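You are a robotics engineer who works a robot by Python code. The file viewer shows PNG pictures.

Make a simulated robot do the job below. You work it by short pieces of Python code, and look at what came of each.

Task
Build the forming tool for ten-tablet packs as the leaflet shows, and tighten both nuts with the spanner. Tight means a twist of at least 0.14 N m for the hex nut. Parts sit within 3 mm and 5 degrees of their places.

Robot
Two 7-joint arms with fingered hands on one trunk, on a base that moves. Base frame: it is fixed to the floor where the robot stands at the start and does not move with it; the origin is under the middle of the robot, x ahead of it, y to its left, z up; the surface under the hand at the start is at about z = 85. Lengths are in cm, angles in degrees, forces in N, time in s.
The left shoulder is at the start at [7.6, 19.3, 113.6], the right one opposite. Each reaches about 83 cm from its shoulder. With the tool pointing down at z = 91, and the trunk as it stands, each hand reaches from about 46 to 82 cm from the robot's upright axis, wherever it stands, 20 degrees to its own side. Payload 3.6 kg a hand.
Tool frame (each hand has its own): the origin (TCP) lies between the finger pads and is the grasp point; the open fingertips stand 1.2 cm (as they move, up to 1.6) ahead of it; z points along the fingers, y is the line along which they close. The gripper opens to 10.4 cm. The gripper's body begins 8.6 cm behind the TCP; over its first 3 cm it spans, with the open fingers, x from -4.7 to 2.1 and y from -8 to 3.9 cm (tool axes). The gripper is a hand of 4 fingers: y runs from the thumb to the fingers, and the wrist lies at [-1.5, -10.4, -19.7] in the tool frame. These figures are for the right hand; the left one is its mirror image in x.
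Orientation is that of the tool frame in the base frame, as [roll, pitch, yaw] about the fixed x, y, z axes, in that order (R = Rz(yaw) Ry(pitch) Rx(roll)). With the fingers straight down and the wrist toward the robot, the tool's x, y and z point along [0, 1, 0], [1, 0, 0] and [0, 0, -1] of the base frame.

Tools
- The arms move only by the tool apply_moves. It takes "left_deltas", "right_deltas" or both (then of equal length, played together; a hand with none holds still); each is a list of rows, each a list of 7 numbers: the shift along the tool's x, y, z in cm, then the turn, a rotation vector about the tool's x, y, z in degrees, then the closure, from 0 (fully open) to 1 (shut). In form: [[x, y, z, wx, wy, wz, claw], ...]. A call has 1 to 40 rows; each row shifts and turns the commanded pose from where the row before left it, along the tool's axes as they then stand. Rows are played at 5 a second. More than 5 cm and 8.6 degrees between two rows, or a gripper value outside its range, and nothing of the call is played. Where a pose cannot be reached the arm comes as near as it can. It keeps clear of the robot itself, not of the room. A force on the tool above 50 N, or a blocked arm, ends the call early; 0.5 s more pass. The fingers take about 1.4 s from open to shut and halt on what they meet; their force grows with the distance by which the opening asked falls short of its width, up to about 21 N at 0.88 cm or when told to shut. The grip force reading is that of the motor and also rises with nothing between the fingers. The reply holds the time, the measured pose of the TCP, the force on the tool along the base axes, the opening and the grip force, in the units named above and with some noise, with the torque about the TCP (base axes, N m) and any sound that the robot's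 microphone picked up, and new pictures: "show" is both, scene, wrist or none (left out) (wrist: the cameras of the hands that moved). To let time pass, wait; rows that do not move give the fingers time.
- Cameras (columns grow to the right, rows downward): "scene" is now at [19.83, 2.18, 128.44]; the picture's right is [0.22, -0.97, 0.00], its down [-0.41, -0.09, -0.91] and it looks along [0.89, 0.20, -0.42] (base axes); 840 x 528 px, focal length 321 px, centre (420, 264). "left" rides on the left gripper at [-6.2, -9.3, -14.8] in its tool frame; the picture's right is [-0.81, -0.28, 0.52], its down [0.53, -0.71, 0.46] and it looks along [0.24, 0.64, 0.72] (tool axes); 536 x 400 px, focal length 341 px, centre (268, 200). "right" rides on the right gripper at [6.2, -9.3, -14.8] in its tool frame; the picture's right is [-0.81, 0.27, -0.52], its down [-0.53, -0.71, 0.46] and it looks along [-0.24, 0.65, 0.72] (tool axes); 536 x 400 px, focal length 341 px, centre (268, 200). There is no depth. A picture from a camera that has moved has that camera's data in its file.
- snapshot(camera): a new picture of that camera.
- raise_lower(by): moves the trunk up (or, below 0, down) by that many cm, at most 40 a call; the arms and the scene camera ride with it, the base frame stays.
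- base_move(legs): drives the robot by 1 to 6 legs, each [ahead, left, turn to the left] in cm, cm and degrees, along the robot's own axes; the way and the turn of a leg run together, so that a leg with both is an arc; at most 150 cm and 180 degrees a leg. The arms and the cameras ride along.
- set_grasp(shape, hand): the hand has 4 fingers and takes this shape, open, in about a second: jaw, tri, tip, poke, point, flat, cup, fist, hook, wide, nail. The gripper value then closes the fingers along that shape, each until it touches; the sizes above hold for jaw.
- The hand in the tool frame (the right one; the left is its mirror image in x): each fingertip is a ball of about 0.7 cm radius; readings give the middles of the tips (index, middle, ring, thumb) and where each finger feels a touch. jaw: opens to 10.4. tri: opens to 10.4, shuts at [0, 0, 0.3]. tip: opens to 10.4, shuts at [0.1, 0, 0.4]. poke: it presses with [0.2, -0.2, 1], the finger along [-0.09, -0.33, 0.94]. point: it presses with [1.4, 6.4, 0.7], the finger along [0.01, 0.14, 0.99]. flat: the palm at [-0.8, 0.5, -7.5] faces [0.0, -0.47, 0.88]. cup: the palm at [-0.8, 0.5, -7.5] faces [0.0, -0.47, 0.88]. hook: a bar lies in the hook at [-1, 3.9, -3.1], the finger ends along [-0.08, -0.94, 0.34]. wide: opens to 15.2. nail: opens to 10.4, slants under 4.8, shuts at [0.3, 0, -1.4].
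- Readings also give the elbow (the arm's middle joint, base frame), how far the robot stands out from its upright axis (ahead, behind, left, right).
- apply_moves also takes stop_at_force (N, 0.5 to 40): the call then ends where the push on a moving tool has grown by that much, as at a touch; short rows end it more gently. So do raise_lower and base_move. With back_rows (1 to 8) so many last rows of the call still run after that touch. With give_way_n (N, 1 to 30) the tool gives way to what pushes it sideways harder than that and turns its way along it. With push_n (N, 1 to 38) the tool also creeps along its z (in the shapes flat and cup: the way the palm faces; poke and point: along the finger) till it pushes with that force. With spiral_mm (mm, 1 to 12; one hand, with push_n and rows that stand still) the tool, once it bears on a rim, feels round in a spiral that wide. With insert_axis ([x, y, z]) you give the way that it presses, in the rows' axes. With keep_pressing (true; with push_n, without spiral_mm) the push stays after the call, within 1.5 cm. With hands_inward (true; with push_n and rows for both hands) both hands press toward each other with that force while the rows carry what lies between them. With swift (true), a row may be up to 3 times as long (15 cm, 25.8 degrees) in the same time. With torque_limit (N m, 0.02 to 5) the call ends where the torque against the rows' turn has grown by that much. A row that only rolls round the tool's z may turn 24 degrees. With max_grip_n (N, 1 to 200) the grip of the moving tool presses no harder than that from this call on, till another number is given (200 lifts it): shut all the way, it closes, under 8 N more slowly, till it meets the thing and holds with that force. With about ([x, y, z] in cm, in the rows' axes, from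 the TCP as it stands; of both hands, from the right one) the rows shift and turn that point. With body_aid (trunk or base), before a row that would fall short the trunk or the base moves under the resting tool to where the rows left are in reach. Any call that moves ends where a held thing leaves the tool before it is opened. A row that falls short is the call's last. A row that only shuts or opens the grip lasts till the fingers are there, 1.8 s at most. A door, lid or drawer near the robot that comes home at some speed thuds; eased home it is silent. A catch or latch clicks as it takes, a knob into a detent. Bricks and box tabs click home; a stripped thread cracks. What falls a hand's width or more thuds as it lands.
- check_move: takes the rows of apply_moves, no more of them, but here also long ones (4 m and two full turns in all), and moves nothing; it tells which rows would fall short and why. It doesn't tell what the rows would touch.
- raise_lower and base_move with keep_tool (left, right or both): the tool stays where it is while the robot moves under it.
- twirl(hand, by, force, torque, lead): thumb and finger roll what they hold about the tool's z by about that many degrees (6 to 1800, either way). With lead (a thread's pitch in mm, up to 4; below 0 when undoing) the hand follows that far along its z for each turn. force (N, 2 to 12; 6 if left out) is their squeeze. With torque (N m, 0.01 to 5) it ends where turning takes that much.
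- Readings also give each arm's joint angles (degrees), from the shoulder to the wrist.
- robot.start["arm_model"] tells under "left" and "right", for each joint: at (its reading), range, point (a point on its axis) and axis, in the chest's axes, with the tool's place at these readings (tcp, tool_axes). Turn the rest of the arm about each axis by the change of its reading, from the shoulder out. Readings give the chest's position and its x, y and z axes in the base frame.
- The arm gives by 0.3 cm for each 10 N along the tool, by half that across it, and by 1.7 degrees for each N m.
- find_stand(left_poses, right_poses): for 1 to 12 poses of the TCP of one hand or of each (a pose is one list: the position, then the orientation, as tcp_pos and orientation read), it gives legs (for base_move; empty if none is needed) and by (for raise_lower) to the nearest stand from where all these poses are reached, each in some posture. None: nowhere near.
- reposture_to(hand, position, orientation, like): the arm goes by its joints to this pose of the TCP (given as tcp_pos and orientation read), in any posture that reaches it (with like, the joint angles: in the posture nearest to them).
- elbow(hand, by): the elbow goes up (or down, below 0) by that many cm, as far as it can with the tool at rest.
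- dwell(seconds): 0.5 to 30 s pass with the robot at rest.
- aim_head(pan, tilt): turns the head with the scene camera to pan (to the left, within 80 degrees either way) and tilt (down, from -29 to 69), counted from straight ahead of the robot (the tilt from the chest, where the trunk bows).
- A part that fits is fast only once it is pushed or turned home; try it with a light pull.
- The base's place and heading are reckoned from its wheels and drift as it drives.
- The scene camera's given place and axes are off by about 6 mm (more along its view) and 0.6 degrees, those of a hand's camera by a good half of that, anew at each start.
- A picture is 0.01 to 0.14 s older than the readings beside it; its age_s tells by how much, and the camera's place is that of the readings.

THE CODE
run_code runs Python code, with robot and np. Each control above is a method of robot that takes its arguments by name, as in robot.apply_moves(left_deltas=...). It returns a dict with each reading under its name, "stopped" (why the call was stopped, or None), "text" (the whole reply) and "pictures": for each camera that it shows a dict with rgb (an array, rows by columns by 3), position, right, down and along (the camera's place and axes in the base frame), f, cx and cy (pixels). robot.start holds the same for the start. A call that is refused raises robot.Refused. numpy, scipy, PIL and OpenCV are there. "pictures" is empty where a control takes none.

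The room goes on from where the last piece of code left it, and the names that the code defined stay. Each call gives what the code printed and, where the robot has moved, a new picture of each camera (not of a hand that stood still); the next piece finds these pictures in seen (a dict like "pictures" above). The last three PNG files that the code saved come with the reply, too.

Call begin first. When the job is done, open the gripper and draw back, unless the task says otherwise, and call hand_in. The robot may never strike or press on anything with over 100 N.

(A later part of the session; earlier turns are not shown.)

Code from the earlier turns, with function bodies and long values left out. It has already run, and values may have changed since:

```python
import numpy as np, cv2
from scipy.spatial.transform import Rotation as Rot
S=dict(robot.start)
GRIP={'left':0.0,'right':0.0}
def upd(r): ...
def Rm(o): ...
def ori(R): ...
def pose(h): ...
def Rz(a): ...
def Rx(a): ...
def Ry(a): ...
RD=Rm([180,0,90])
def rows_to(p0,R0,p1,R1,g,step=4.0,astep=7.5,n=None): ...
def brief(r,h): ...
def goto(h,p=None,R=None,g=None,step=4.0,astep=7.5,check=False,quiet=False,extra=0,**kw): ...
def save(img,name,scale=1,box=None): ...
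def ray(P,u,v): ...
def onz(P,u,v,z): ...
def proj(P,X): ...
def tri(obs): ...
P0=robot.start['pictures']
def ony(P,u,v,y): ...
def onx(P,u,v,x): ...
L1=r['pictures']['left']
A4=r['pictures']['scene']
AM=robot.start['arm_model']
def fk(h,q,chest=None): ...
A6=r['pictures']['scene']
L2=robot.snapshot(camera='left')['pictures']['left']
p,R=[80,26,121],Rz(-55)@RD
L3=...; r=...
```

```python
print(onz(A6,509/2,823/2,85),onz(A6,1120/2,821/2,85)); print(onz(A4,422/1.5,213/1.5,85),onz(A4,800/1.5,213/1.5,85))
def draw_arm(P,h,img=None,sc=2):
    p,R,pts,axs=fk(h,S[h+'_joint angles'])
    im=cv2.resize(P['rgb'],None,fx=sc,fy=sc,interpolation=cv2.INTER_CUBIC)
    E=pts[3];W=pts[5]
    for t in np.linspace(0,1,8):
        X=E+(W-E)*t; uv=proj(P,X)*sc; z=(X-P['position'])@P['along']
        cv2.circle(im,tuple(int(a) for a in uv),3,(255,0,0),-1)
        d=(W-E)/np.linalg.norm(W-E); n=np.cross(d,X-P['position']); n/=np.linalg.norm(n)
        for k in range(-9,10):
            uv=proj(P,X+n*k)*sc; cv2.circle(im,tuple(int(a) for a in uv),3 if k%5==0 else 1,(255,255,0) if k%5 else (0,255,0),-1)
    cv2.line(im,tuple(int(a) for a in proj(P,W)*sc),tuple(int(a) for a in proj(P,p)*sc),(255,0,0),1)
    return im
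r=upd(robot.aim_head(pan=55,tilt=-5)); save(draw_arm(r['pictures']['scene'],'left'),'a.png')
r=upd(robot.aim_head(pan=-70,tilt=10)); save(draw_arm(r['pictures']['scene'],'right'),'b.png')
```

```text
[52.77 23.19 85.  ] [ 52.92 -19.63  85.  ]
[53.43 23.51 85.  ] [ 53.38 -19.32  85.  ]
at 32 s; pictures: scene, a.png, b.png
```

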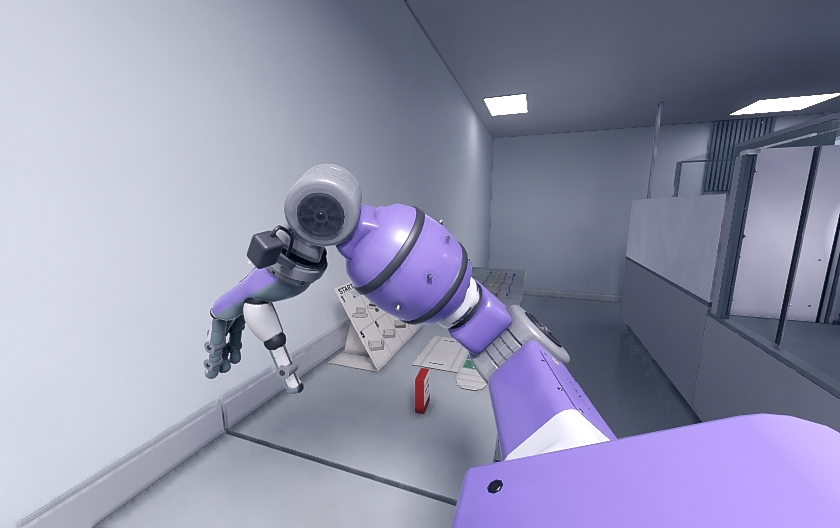

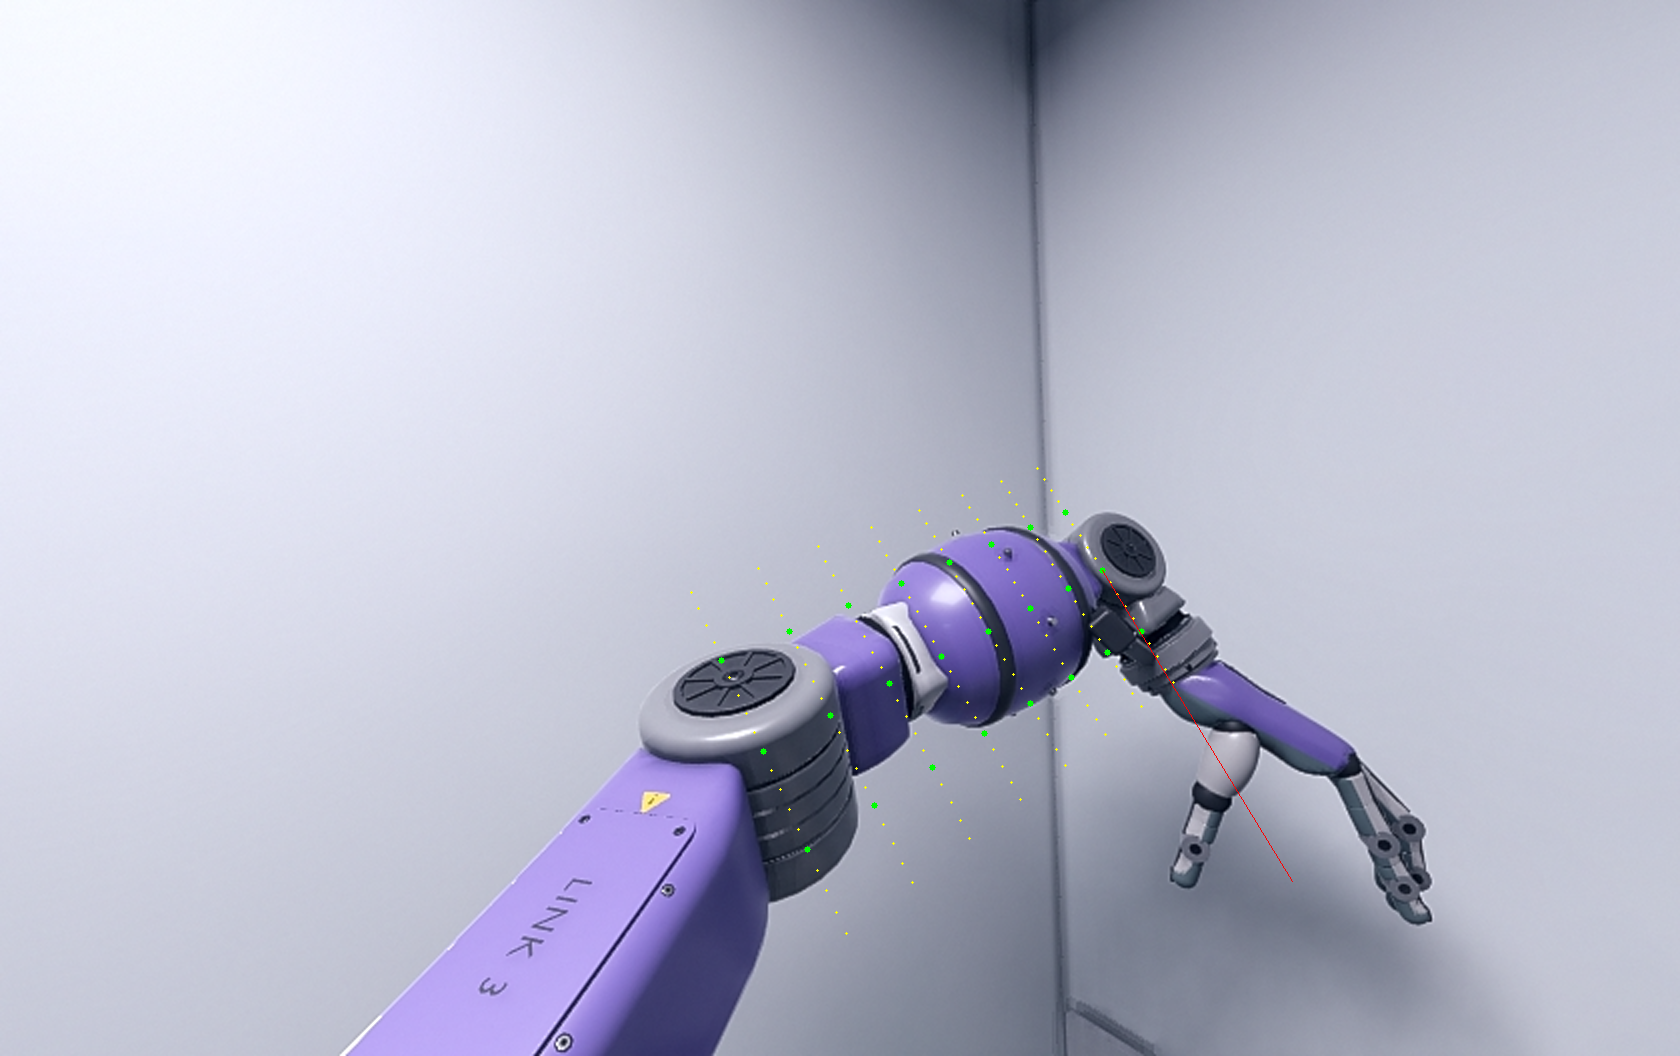

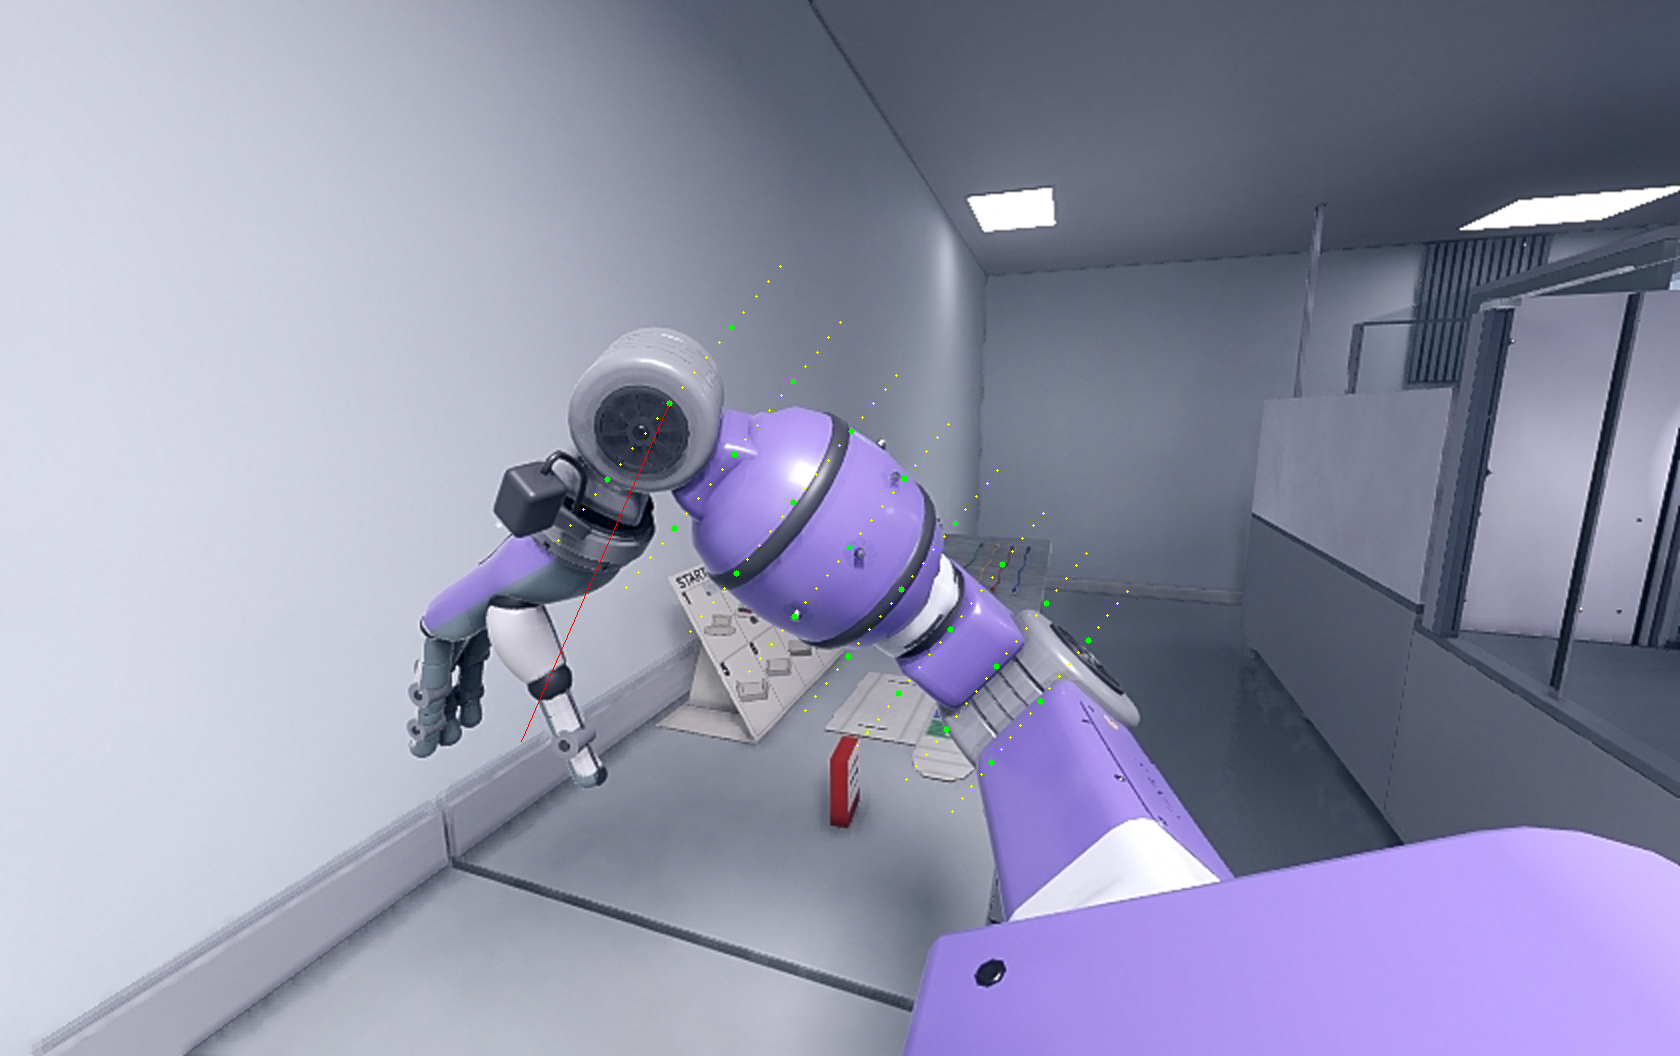

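```python
from scipy.optimize import least_squares, minimize
def chest_now(): return (np.array(S['chest position']),np.array(S['chest axes']).T)
def rod(a,t):
    K=np.array([[0,-a[2],a[1]],[a[2],0,-a[0]],[-a[1],a[0],0]]);return np.eye(3)+np.sin(t)*K+(1-np.cos(t))*K@K
_AX={h:[np.array(a)/np.linalg.norm(a) for a in AM[h]['axis']] for h in AM}
_PT={h:np.array(AM[h]['point']) for h in AM}
def fk(h,q,chest=None):
    m=AM[h]
    if chest is None: chest=chest_now()
    R=np.eye(3);t=np.zeros(3);pts=[];axs=[]
    for i in range(7):
        a=_AX[h][i];p=_PT[h][i]
        pts.append(R@p+t);axs.append(R@a)
        Ri=rod(a,np.radians(q[i]-m['at'][i]))
        t=t+R@(p-Ri@p);R=R@Ri
    tcp=R@np.array(m['tcp'])+t;Rt=R@np.array(m['tool_axes']).T
    c,Rc=chest
    return c+Rc@tcp,Rc@Rt,np.array(pts)@Rc.T+c,np.array(axs)@Rc.T
HS=np.array([[-1.5,-7.4,-15.7,4.2],[-1.5,-5,-12.5,4.3],[-1.3,-1.5,-10,4.0],[-1.2,2.2,-7,3.6],[6.6,-10.2,-15.8,3.0],[0,-4,-6,2.3]])
def spheres(h,q,chest=None):
    p,R,pts,ax=fk(h,q,chest);Sh,E,W=pts[1],pts[3],pts[5]
    L=[(Sh+(E-Sh)*t,5.8,'up') for t in (0.2,0.35,0.5,0.65,0.8)]+[(E,6.6,'elbow')]
    L+=[(E+(W-E)*t,r,'fore') for t,r in ((0.15,5),(0.3,4.8),(0.45,5.2),(0.55,6.6),(0.65,6.7),(0.72,6.3),(0.85,4.2))]+[(W,5.6,'wrist')]
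    sg=np.array([1,1,1]) if h=='right' else np.array([-1,1,1])
    L+=[(p+R@(s[:3]*sg),s[3],'hand%d'%i) for i,s in enumerate(HS)]
    return L
LA=np.array([52.7,85.]);LB=np.array([67.8,111.8]);LC=np.array([72.0,85.])
def segd(p,a,b):
    t=np.clip((p-a)@(b-a)/((b-a)@(b-a)),0,1);return np.linalg.norm(p-a-t*(b-a))
def d_leaf(X):
    p=X[[0,2]]
    d=segd(p,LA,LB); dy=max(X[1]-22.9,-19.9-X[1],0); d1=np.hypot(d,dy)
    def cr(a,b): return (b-a)[0]*(p-a)[1]-(b-a)[1]*(p-a)[0]
    LB2=LA+(LB-LA)*0.8
    ins=cr(LA,LB2)<=0 and cr(LB2,LC)<=0 and cr(LC,LA)<=0
    d2=0 if ins else min(segd(p,LA,LB2),segd(p,LB2,LC),segd(p,LC,LA))
    return min(d1,np.hypot(d2,max(X[1]-15.5,-12.5-X[1],0)))
def d_env(X):
    return {'leaf':d_leaf(X),'lwall':59.7-X[1],'bwall':(97.5 if X[2]>95 else 95.8)-X[0],'table':np.hypot(max(35.5-X[0],0),max(X[2]-85,0))}
def clear(h,q=None,chest=None):
    if q is None:q=S[h+'_joint angles']
    best={}
    for X,r,n in spheres(h,q,chest):
        for k,d in d_env(X).items():
            if k not in best or d-r<best[k][0]: best[k]=(round(float(d-r),1),n)
    return best
def status(h): print('  q',S[h+'_joint angles'],'elbow',S[h+'_elbow'],clear(h))
status('left');status('right')
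goto('left',[70,30,122],Rz(-20)@RD);status('left')
r=upd(robot.base_move(legs=[[-24,0,0]]));print(r['robot x, y, heading'],r['chest position'],r['stopped']);status('left')
```

```text
q [-35.6, 140.9, 75.3, 48.4, 130.6, -81.3, -44.6] elbow [48.16, 36.74, 131.51] {'leaf': (16.9, 'hand5'), 'lwall': (16.4, 'elbow'), 'bwall': (11.7, 'hand3'), 'table': (31.6, 'up')}
  q [88.1, 80.4, -20.9, 117.8, -95.3, 98.3, -148.6] elbow [32.01, -49.72, 119.19] {'leaf': (18.7, 'hand3'), 'lwall': (79.3, 'up'), 'bwall': (31.2, 'hand3'), 'table': (27.7, 'elbow')}
left pos [69.86, 30.1, 122.02] ori [179.9, -0.2, 70.6] F [0.3, 0.0, 0.2] T [0.0, -0.02, 0.0] open 10.4 gf 0.0 stopped None
  q [-11.8, 116.4, 62.2, 95.4, 106.9, -71.6, 10.4] elbow [35.81, 46.38, 131.71] {'leaf': (15.6, 'hand3'), 'lwall': (7.1, 'elbow'), 'bwall': (21.6, 'hand3'), 'table': (32.1, 'up')}
[-6.12, -0.0, -0.1] [-1.6, -0.03, 120.52] None
  q [-11.9, 116.5, 62.3, 95.3, 107.0, -71.5, 10.2] elbow [11.05, 46.3, 131.66] {'leaf': (23.9, 'hand3'), 'lwall': (7.1, 'elbow'), 'bwall': (46.2, 'hand3'), 'table': (40.4, 'hand3')}
at 36 s; pictures: scene, right, left
```

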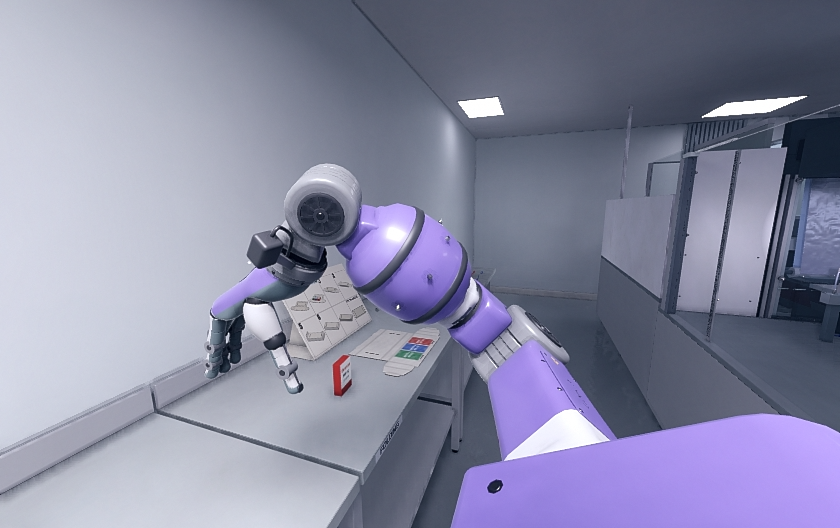

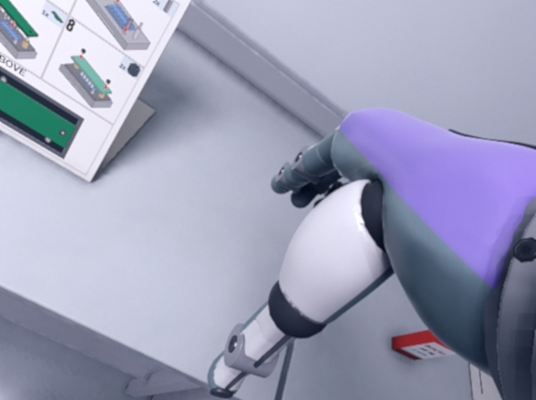

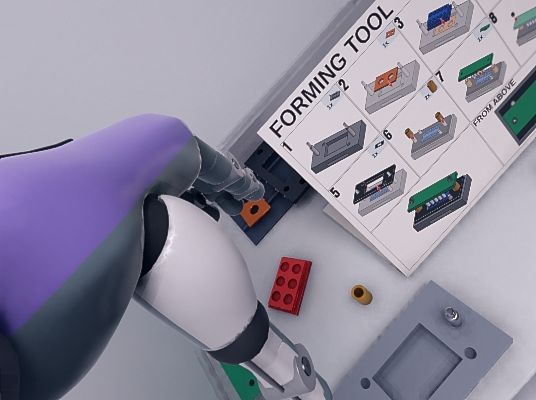

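```python
print('partition',onz(seen['scene'],655,425,0),onz(seen['scene'],604,338,0))
def cam_in_tool(P,p,R):
    return R.T@(np.array(P['position'])-p), R.T@np.array([P['right'],P['down'],P['along']]).T
CT={h:cam_in_tool(P0[h],np.array(robot.start[h+'_tcp_pos']),Rm(robot.start[h+'_orientation'])) for h in ['left','right']}
print(CT)
def view_pose(h,X,R,dist,u,v):
    t,Rc=CT[h]; d=Rc@np.array([(u-268)/340.8,(v-200)/340.8,1]); d/=np.linalg.norm(d)
    return np.array(X)-R@(t+d*dist)
def snap(cam,h=None):
    r=robot.snapshot(camera=cam); P=dict(r['pictures'][cam])
    for k in r:
        if k not in('pictures','text','stopped'): S[k]=r[k]
    P['S']={k:v for k,v in r.items() if k not in('pictures','text')}; P['cam']=cam
    return P
P=snap('left');print(P['S'].keys())
for yaw in [-70,-45,-20,0,25,45]:
    R=Rz(yaw)@RD; print(yaw,view_pose('left',[44,32,88],R,30,395,235))
r=upd(robot.raise_lower(by=-5)); print(r['chest position'],r['chest axes'])
r=goto('left',view_pose('left',[44,32,88],RD,30,395,235),RD,check=True)
```

```text
partition [ -72.17 -233.84    0.  ] [ -67.46 -379.91    0.  ]
{'left': (array([ -6.26,  -9.31, -14.84]), array([[-0.81,  0.53,  0.24],
       [-0.27, -0.71,  0.64],
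       [ 0.52,  0.46,  0.72]])), 'right': (array([  6.16,  -9.2 , -14.74]), array([[-0.81, -0.53, -0.25],
       [ 0.27, -0.72,  0.64],
       [-0.52,  0.45,  0.73]]))}
dict_keys(['stopped', 'taken'])
-70 [ 48.69  37.77 100.14]
-45 [ 45.81  39.21 100.14]
-20 [ 42.6   39.3  100.14]
0 [ 40.18  38.38 100.14]
25 [ 37.84  36.17 100.14]
45 [ 36.79  33.81 100.14]
[-0.53, 0.0, 115.59] [[0.868, 0.0007, -0.4966], [-0.0009, 1.0, 0.0], [0.4966, 0.0004, 0.868]]
every row is in reach
left fingertips at the last pose, as now bent (base frame): [[46.0, 37.7, 99.8], [46.1, 39.4, 99.7], [46.2, 41.1, 100.1], [34.3, 38.3, 99.9]]
at 37 s; pictures: scene, right, left
```

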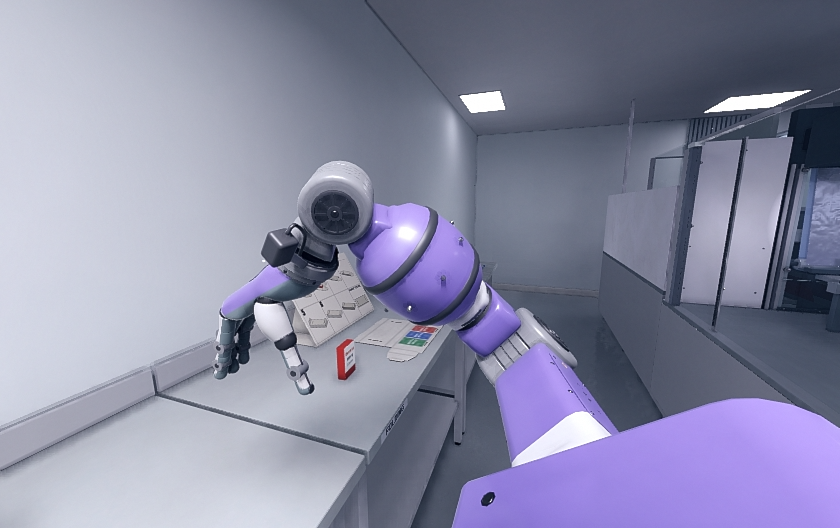

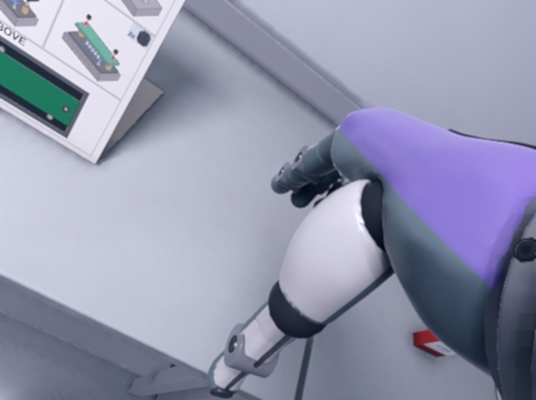

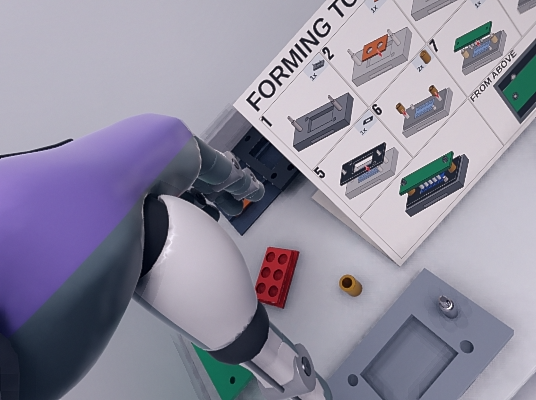

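```python
def look(h='left',show='both',n=2):
    r=upd(robot.apply_moves(**{h+'_deltas':[[0,0,0,0,0,0,GRIP[h]]]*n},show=show))
    out={}
    for c,P in r['pictures'].items():
        P=dict(P);P['S']={k:v for k,v in r.items() if k not in('pictures','text')};P['cam']=c;out[c]=P
    return out
r=upd(robot.aim_head(pan=35,tilt=45))
goto('left',view_pose('left',[44,32,88],RD,30,395,235),RD);status('left')
for i in range(5):
    V=look();P=V['left'];print(P['S']['left_tcp_pos'],P['S']['left_orientation'],P['position'],cam_in_tool(P,*pose('left'))[0],P['age_s'],S['chest position'],S['robot x, y, heading'])
save(P,'a.png',2.5); save(V['scene'],'b.png',2)
```

```text
left pos [40.14, 38.22, 100.16] ori [-179.9, 0.0, 90.3] F [-0.3, 0.1, 0.5] T [-0.02, 0.02, 0.01] open 10.4 gf 0.1 stopped None
  q [12.9, 87.1, 29.2, 119.1, 75.8, -69.4, 30.0] elbow [3.74, 50.58, 113.54] {'leaf': (22.3, 'hand3'), 'lwall': (2.6, 'elbow'), 'bwall': (51.5, 'hand3'), 'table': (18.6, 'hand3')}
[40.15, 38.23, 100.14] [-179.7, 0.1, 90.2] [ 30.77  31.99 114.99] [ -6.23  -9.48 -14.79] 0.039 [-0.53, -0.01, 115.59] [-6.15, -0.0, -0.1]
[40.15, 38.23, 100.15] [-179.7, 0.1, 90.1] [ 30.77  31.99 115.  ] [ -6.25  -9.47 -14.79] 0.037 [-0.53, 0.0, 115.59] [-6.15, -0.0, -0.1]
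[40.16, 38.23, 100.16] [-179.7, 0.1, 90.1] [ 30.77  31.99 115.  ] [ -6.25  -9.48 -14.78] 0.035 [-0.53, 0.0, 115.59] [-6.15, -0.0, -0.1]
[40.16, 38.23, 100.15] [-179.7, 0.1, 90.1] [ 30.77  31.99 115.  ] [ -6.25  -9.48 -14.79] 0.033 [-0.53, 0.0, 115.59] [-6.15, -0.0, -0.1]
[40.15, 38.24, 100.15] [-179.7, 0.1, 90.1] [ 30.77  32.   115.  ] [ -6.25  -9.47 -14.79] 0.031 [-0.53, 0.0, 115.59] [-6.15, -0.0, -0.1]
at 43 s; pictures: scene, left, a.png, b.png
```

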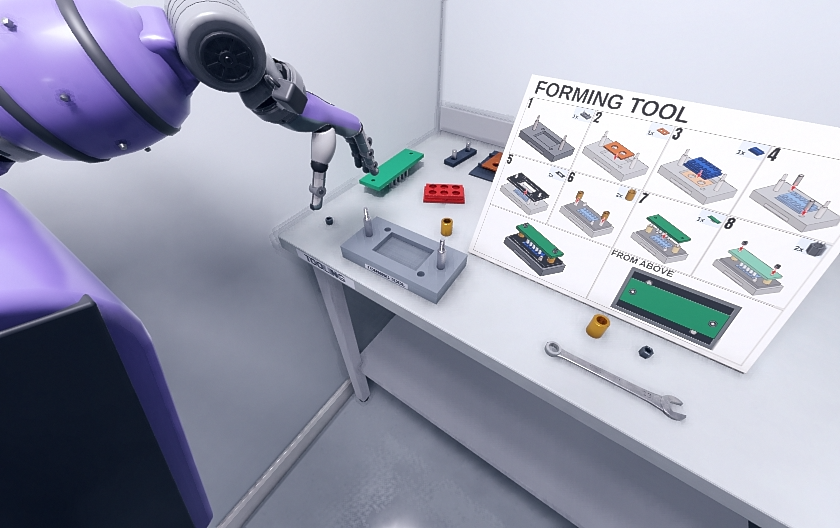

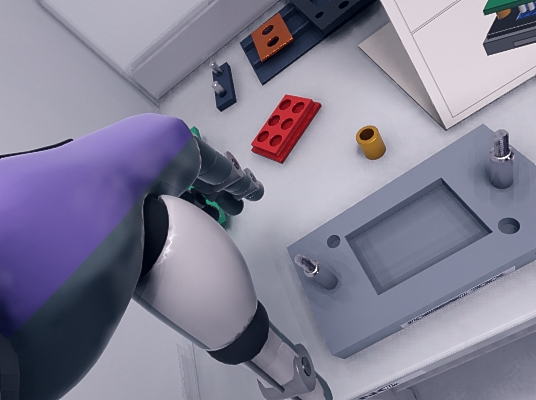

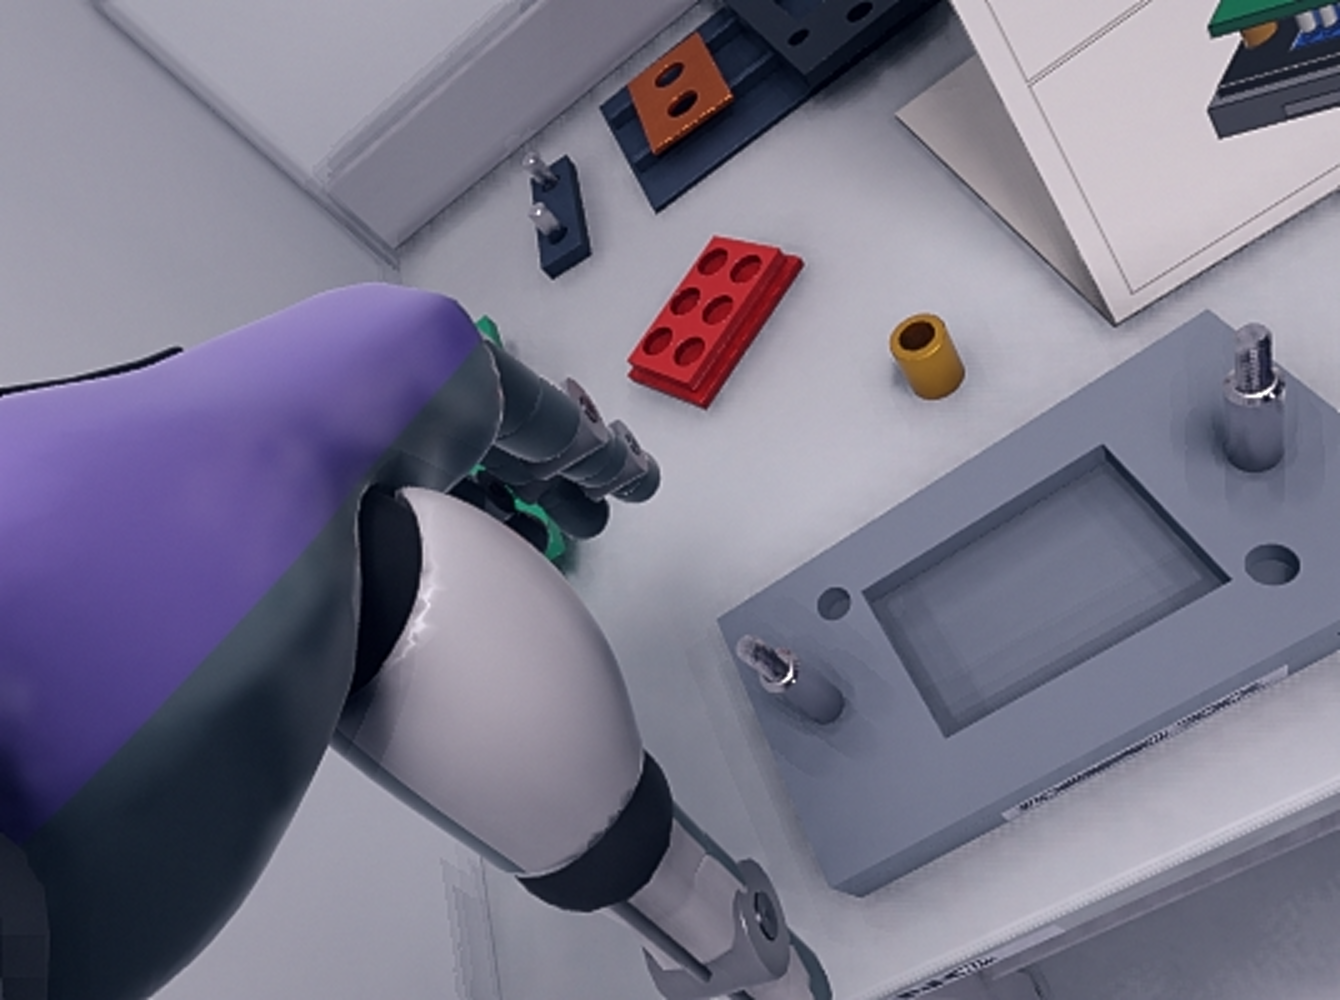

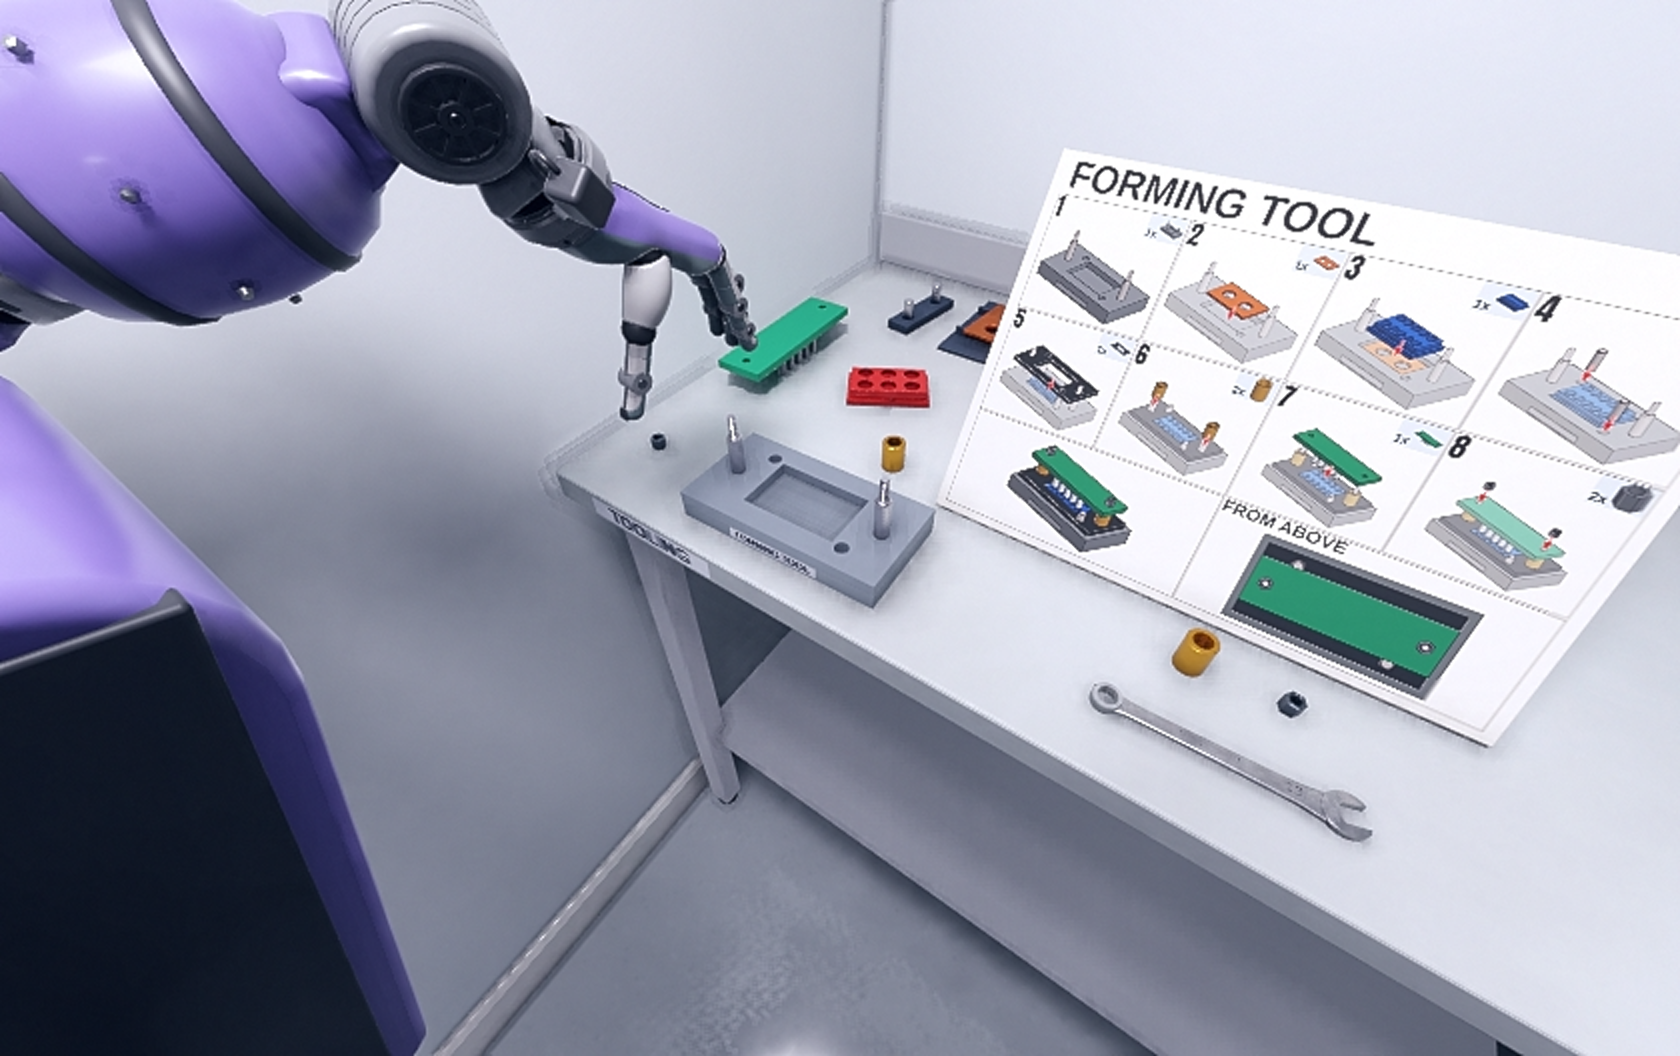

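```python
r=upd(robot.base_move(legs=[[0,-3,0]]));print(r['robot x, y, heading'],r['chest position'],r['stopped'])
CAL=[]
def safe_goto(h,p,R,**kw):
    p0,R0=pose(h); rows=rows_to(p0,R0,p,R,GRIP[h])
    t=robot.check_move(**{h+'_deltas':rows[:40]})['text']
    if 'every row' not in t:
        print('NOT OK',np.array(p),ori(R),t.split('\n')[0]); return None
    return goto(h,p,R,**kw)
views=[(0,0,0,32,395,235),(25,0,0,30,395,235),(50,0,0,30,400,230),(25,0,15,31,400,200),(-20,0,15,31,400,210),(-45,0,0,30,400,235),(-70,0,0,30,400,235),(-45,15,0,33,380,200),(0,15,0,36,390,130),(0,-15,0,32,400,240),(0,0,0,45,400,290),(0,0,-12,38,380,100)]
for yaw,rx,ry,d,u,v in views:
    R=Rz(yaw)@Rx(rx)@Ry(ry)@RD
    p=view_pose('left',[44.5,32,88],R,d,u,v)
    if p[2]<98.5: print('low',p); p[2]=98.5
    if safe_goto('left',p,R,quiet=True) is None: continue
    V=look();P=V['left'];CAL.append(V)
    print(P['S']['left_tcp_pos'],P['S']['left_orientation'],cam_in_tool(P,*pose('left'))[0],Rot.from_matrix(cam_in_tool(P,*pose('left'))[1]@CT['left'][1].T).as_rotvec(degrees=True),min(clear('left').values()))
def mosaic(ims,nc=3):
    ims=[i['rgb'] if isinstance(i,dict) else i for i in ims]
    H=max(i.shape[0] for i in ims);W=max(i.shape[1] for i in ims)
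    M=np.zeros((H*((len(ims)+nc-1)//nc),W*nc,3),np.uint8)
    for k,i in enumerate(ims): M[(k//nc)*H:(k//nc)*H+i.shape[0],(k%nc)*W:(k%nc)*W+i.shape[1]]=i
    return M
save(mosaic([V['left'] for V in CAL]),'a.png')
```

```text
[-6.27, -3.11, 0.1] [-0.6, -2.91, 115.65] None
[39.82, 38.37, 101.97] [-179.7, 0.1, 90.2] [ -6.18  -9.34 -14.85] [-0.16  0.04  0.01] (5.6, 'elbow')
[38.27, 36.19, 100.2] [179.4, 0.1, 114.8] [ -6.41  -9.28 -14.71] [0.05 0.05 0.04] (5.6, 'elbow')
[36.75, 33.25, 99.98] [-179.7, 0.1, 140.2] [ -6.13  -9.37 -14.74] [ 0.01  0.08 -0.  ] (7.3, 'elbow')
[38.11, 38.36, 101.19] [-165.1, -0.4, 114.7] [ -6.2   -9.18 -14.89] [0.1  0.11 0.01] (6.3, 'elbow')
[45.27, 40.24, 101.39] [-165.0, 0.0, 70.1] [ -6.37  -9.29 -14.66] [ 0.03  0.01 -0.2 ] (8.9, 'elbow')
[46.54, 39.39, 100.0] [179.9, -0.2, 45.3] [ -6.26  -9.18 -14.87] [0.06 0.08 0.05] (6.1, 'fore')
[49.66, 37.67, 100.26] [179.6, 0.2, 20.0] [ -6.36  -9.17 -14.85] [0.07 0.08 0.01] (6.1, 'wrist')
[41.1, 40.02, 102.54] [-179.7, -15.3, 44.6] [ -6.24  -9.21 -14.77] [ 0.09  0.07 -0.04] (5.5, 'elbow')
[30.68, 39.78, 102.87] [179.9, -14.7, 90.3] [ -6.09  -9.23 -14.92] [0.09 0.04 0.11] (6.5, 'elbow')
[40.43, 42.01, 100.04] [-179.8, 14.9, 89.7] [ -6.38  -9.28 -14.74] [0.11 0.18 0.11] (4.8, 'fore')
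[39.39, 35.31, 115.82] [179.9, 0.0, 90.3] [ -6.21  -9.4  -14.75] [-0.07  0.06  0.01] (6.5, 'elbow')
low [25.21 44.5  95.77]
[25.4, 44.72, 98.42] [168.1, -0.1, 90.0] [ -6.33  -9.35 -14.81] [-0.11  0.1  -0.03] (7.9, 'wrist')
at 67 s; pictures: scene, right, left, a.png
```

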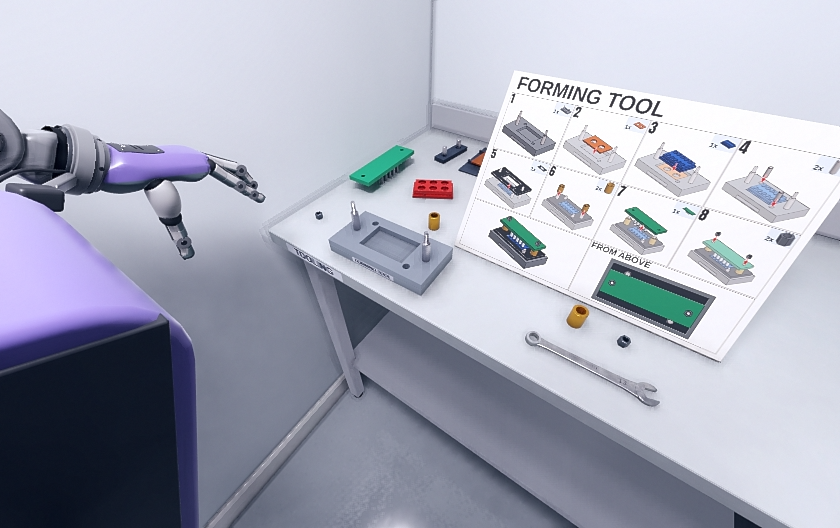

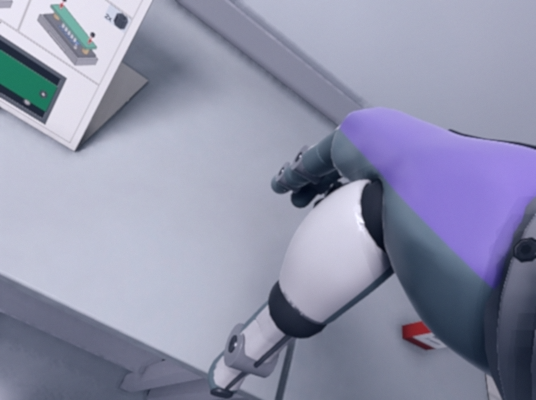

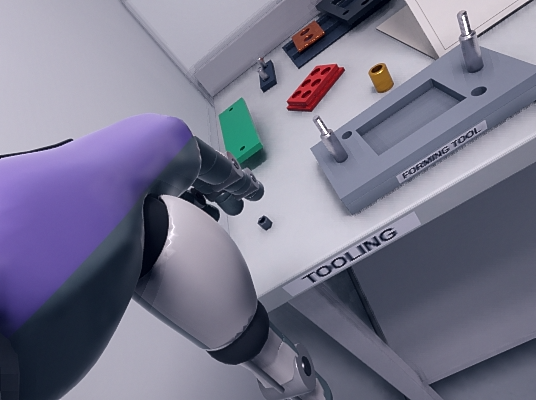

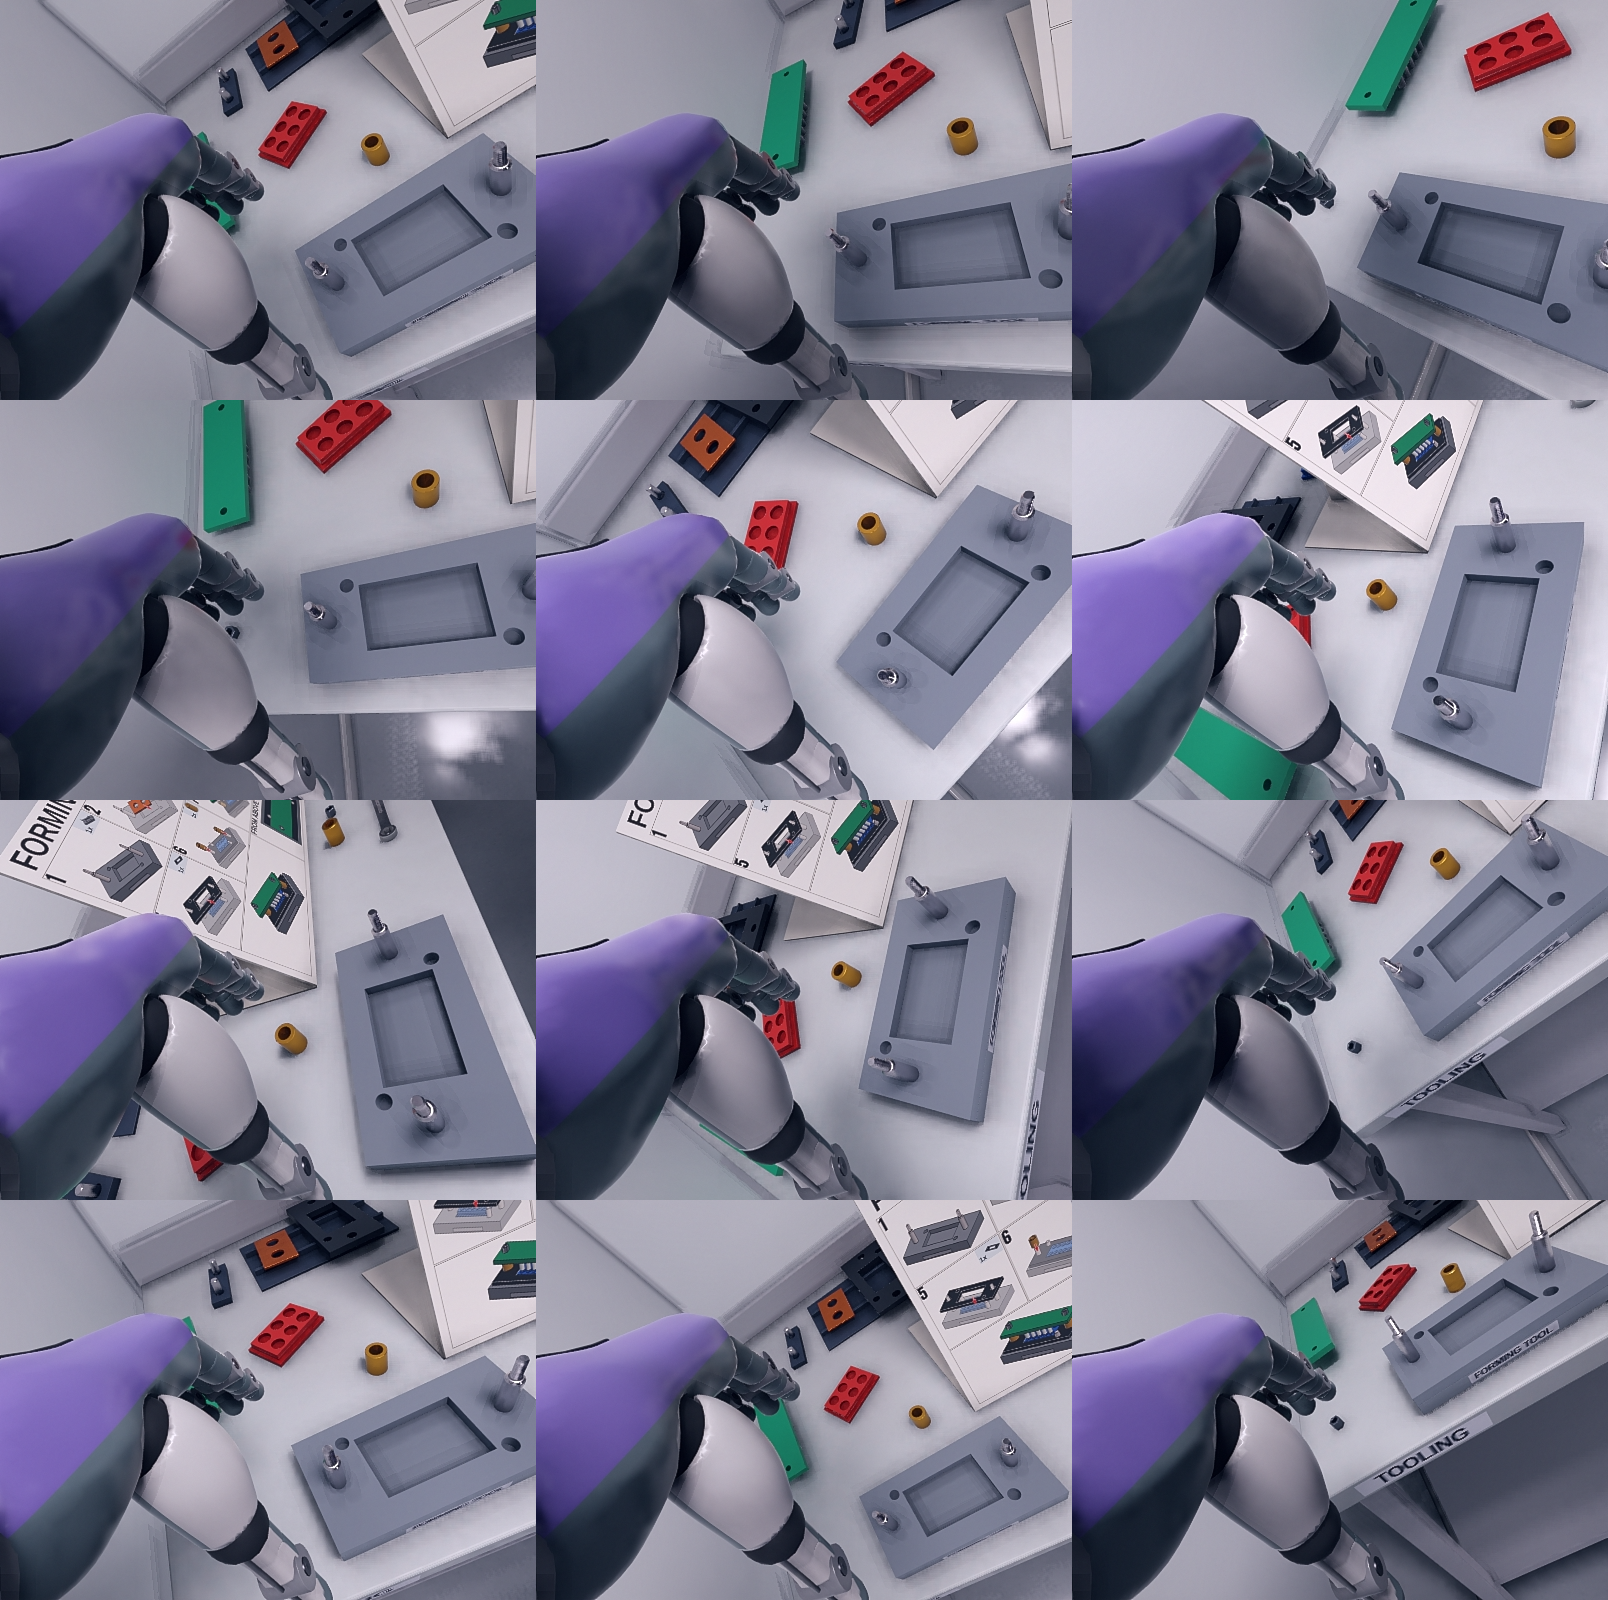

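```python
LV=[V['left'] for V in CAL]
def mo(k,u,v): return (LV[k],u-536*(k%3),v-400*(k//3))
feat={'pBL':[mo(0,351,244),mo(3,360,592),mo(5,1436,685),mo(6,385,1087)],
'pBR':[mo(0,443,185),mo(3,478,563),mo(5,1463,574),mo(6,365,990)],
'pFR':[mo(0,492,237),mo(3,496,636),mo(5,1540,577),mo(6,435,970)],
'pFL':[mo(0,383,295),mo(3,368,650),mo(5,1515,691),mo(6,467,1072)],
'hBL':[mo(0,341,245),mo(3,346,585),mo(5,1430,684),mo(6,384,1101)],
'hFR':[mo(0,508,231),mo(3,514,636),mo(5,1544,566),mo(6,431,958)],
'cBL':[mo(0,296,251),mo(3,301,574),mo(5,1392,730),mo(6,364,1167)],
'cBR':[mo(0,484,133),mo(5,1456,523),mo(6,335,952)],
'cFL':[mo(0,338,352),mo(3,308,684),mo(5,1541,787)],
'tipR':[mo(0,502,146),mo(5,1496,501),mo(6,373,912),mo(11,1534,1213)],
'tipL':[mo(0,310,262),mo(3,309,606),mo(5,1440,702),mo(11,1389,1318)]}
for k,o in feat.items():
    X,res=tri(o);print(k,X,np.round(np.array(res).ravel(),1))
```

```text
pBL [46.39 35.96 86.88] [ 0.6  0.7 -3.2 -4.5  3.5 -7.6  4.6  6.1]
pBR [46.92 26.11 87.2 ] [ 0.6 -0.8 -1.6 -2.5  2.  -0.   1.   0.5]
pFR [40.75 26.   87.37] [ 0.7 -0.1 -1.  -1.6  1.2  1.   0.  -0.6]
pFL [40.53 35.48 87.65] [ 0.7 -0.2 -0.7 -1.8  0.7 -0.5  2.   0.8]
hBL [46.68 36.78 87.51] [-0.4 -0.8  0.2 -0.9  0.8 -0.3  1.5  1. ]
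hFR [40.68 24.84 87.38] [ 0.1 -1.  -0.6 -2.2  1.3 -0.3  1.9  0.6]
cBL [48.89 41.33 87.03] [ 0.1 -0.4  0.1 -1.4 -0.5 -0.6  3.2  1.4]
cBR [49.31 20.66 87.53] [ 0.1 -1.8 -0.3  0.7  1.3  0.2]
cFL [37.85 40.9  88.2 ] [ 0.3  1.5 -0.4 -1.1  0.1 -1.1]
tipR [43.78 23.14 93.72] [-2.8 -0.8 -0.5 -2.   1.4 -0.3  0.7  1.5]
tipL [43.24 38.54 93.83] [-0.2 -0.4 -1.   0.2  0.5 -3.4 -0.7  1.5]
at 67 s; pictures: none, as the robot has not moved
```

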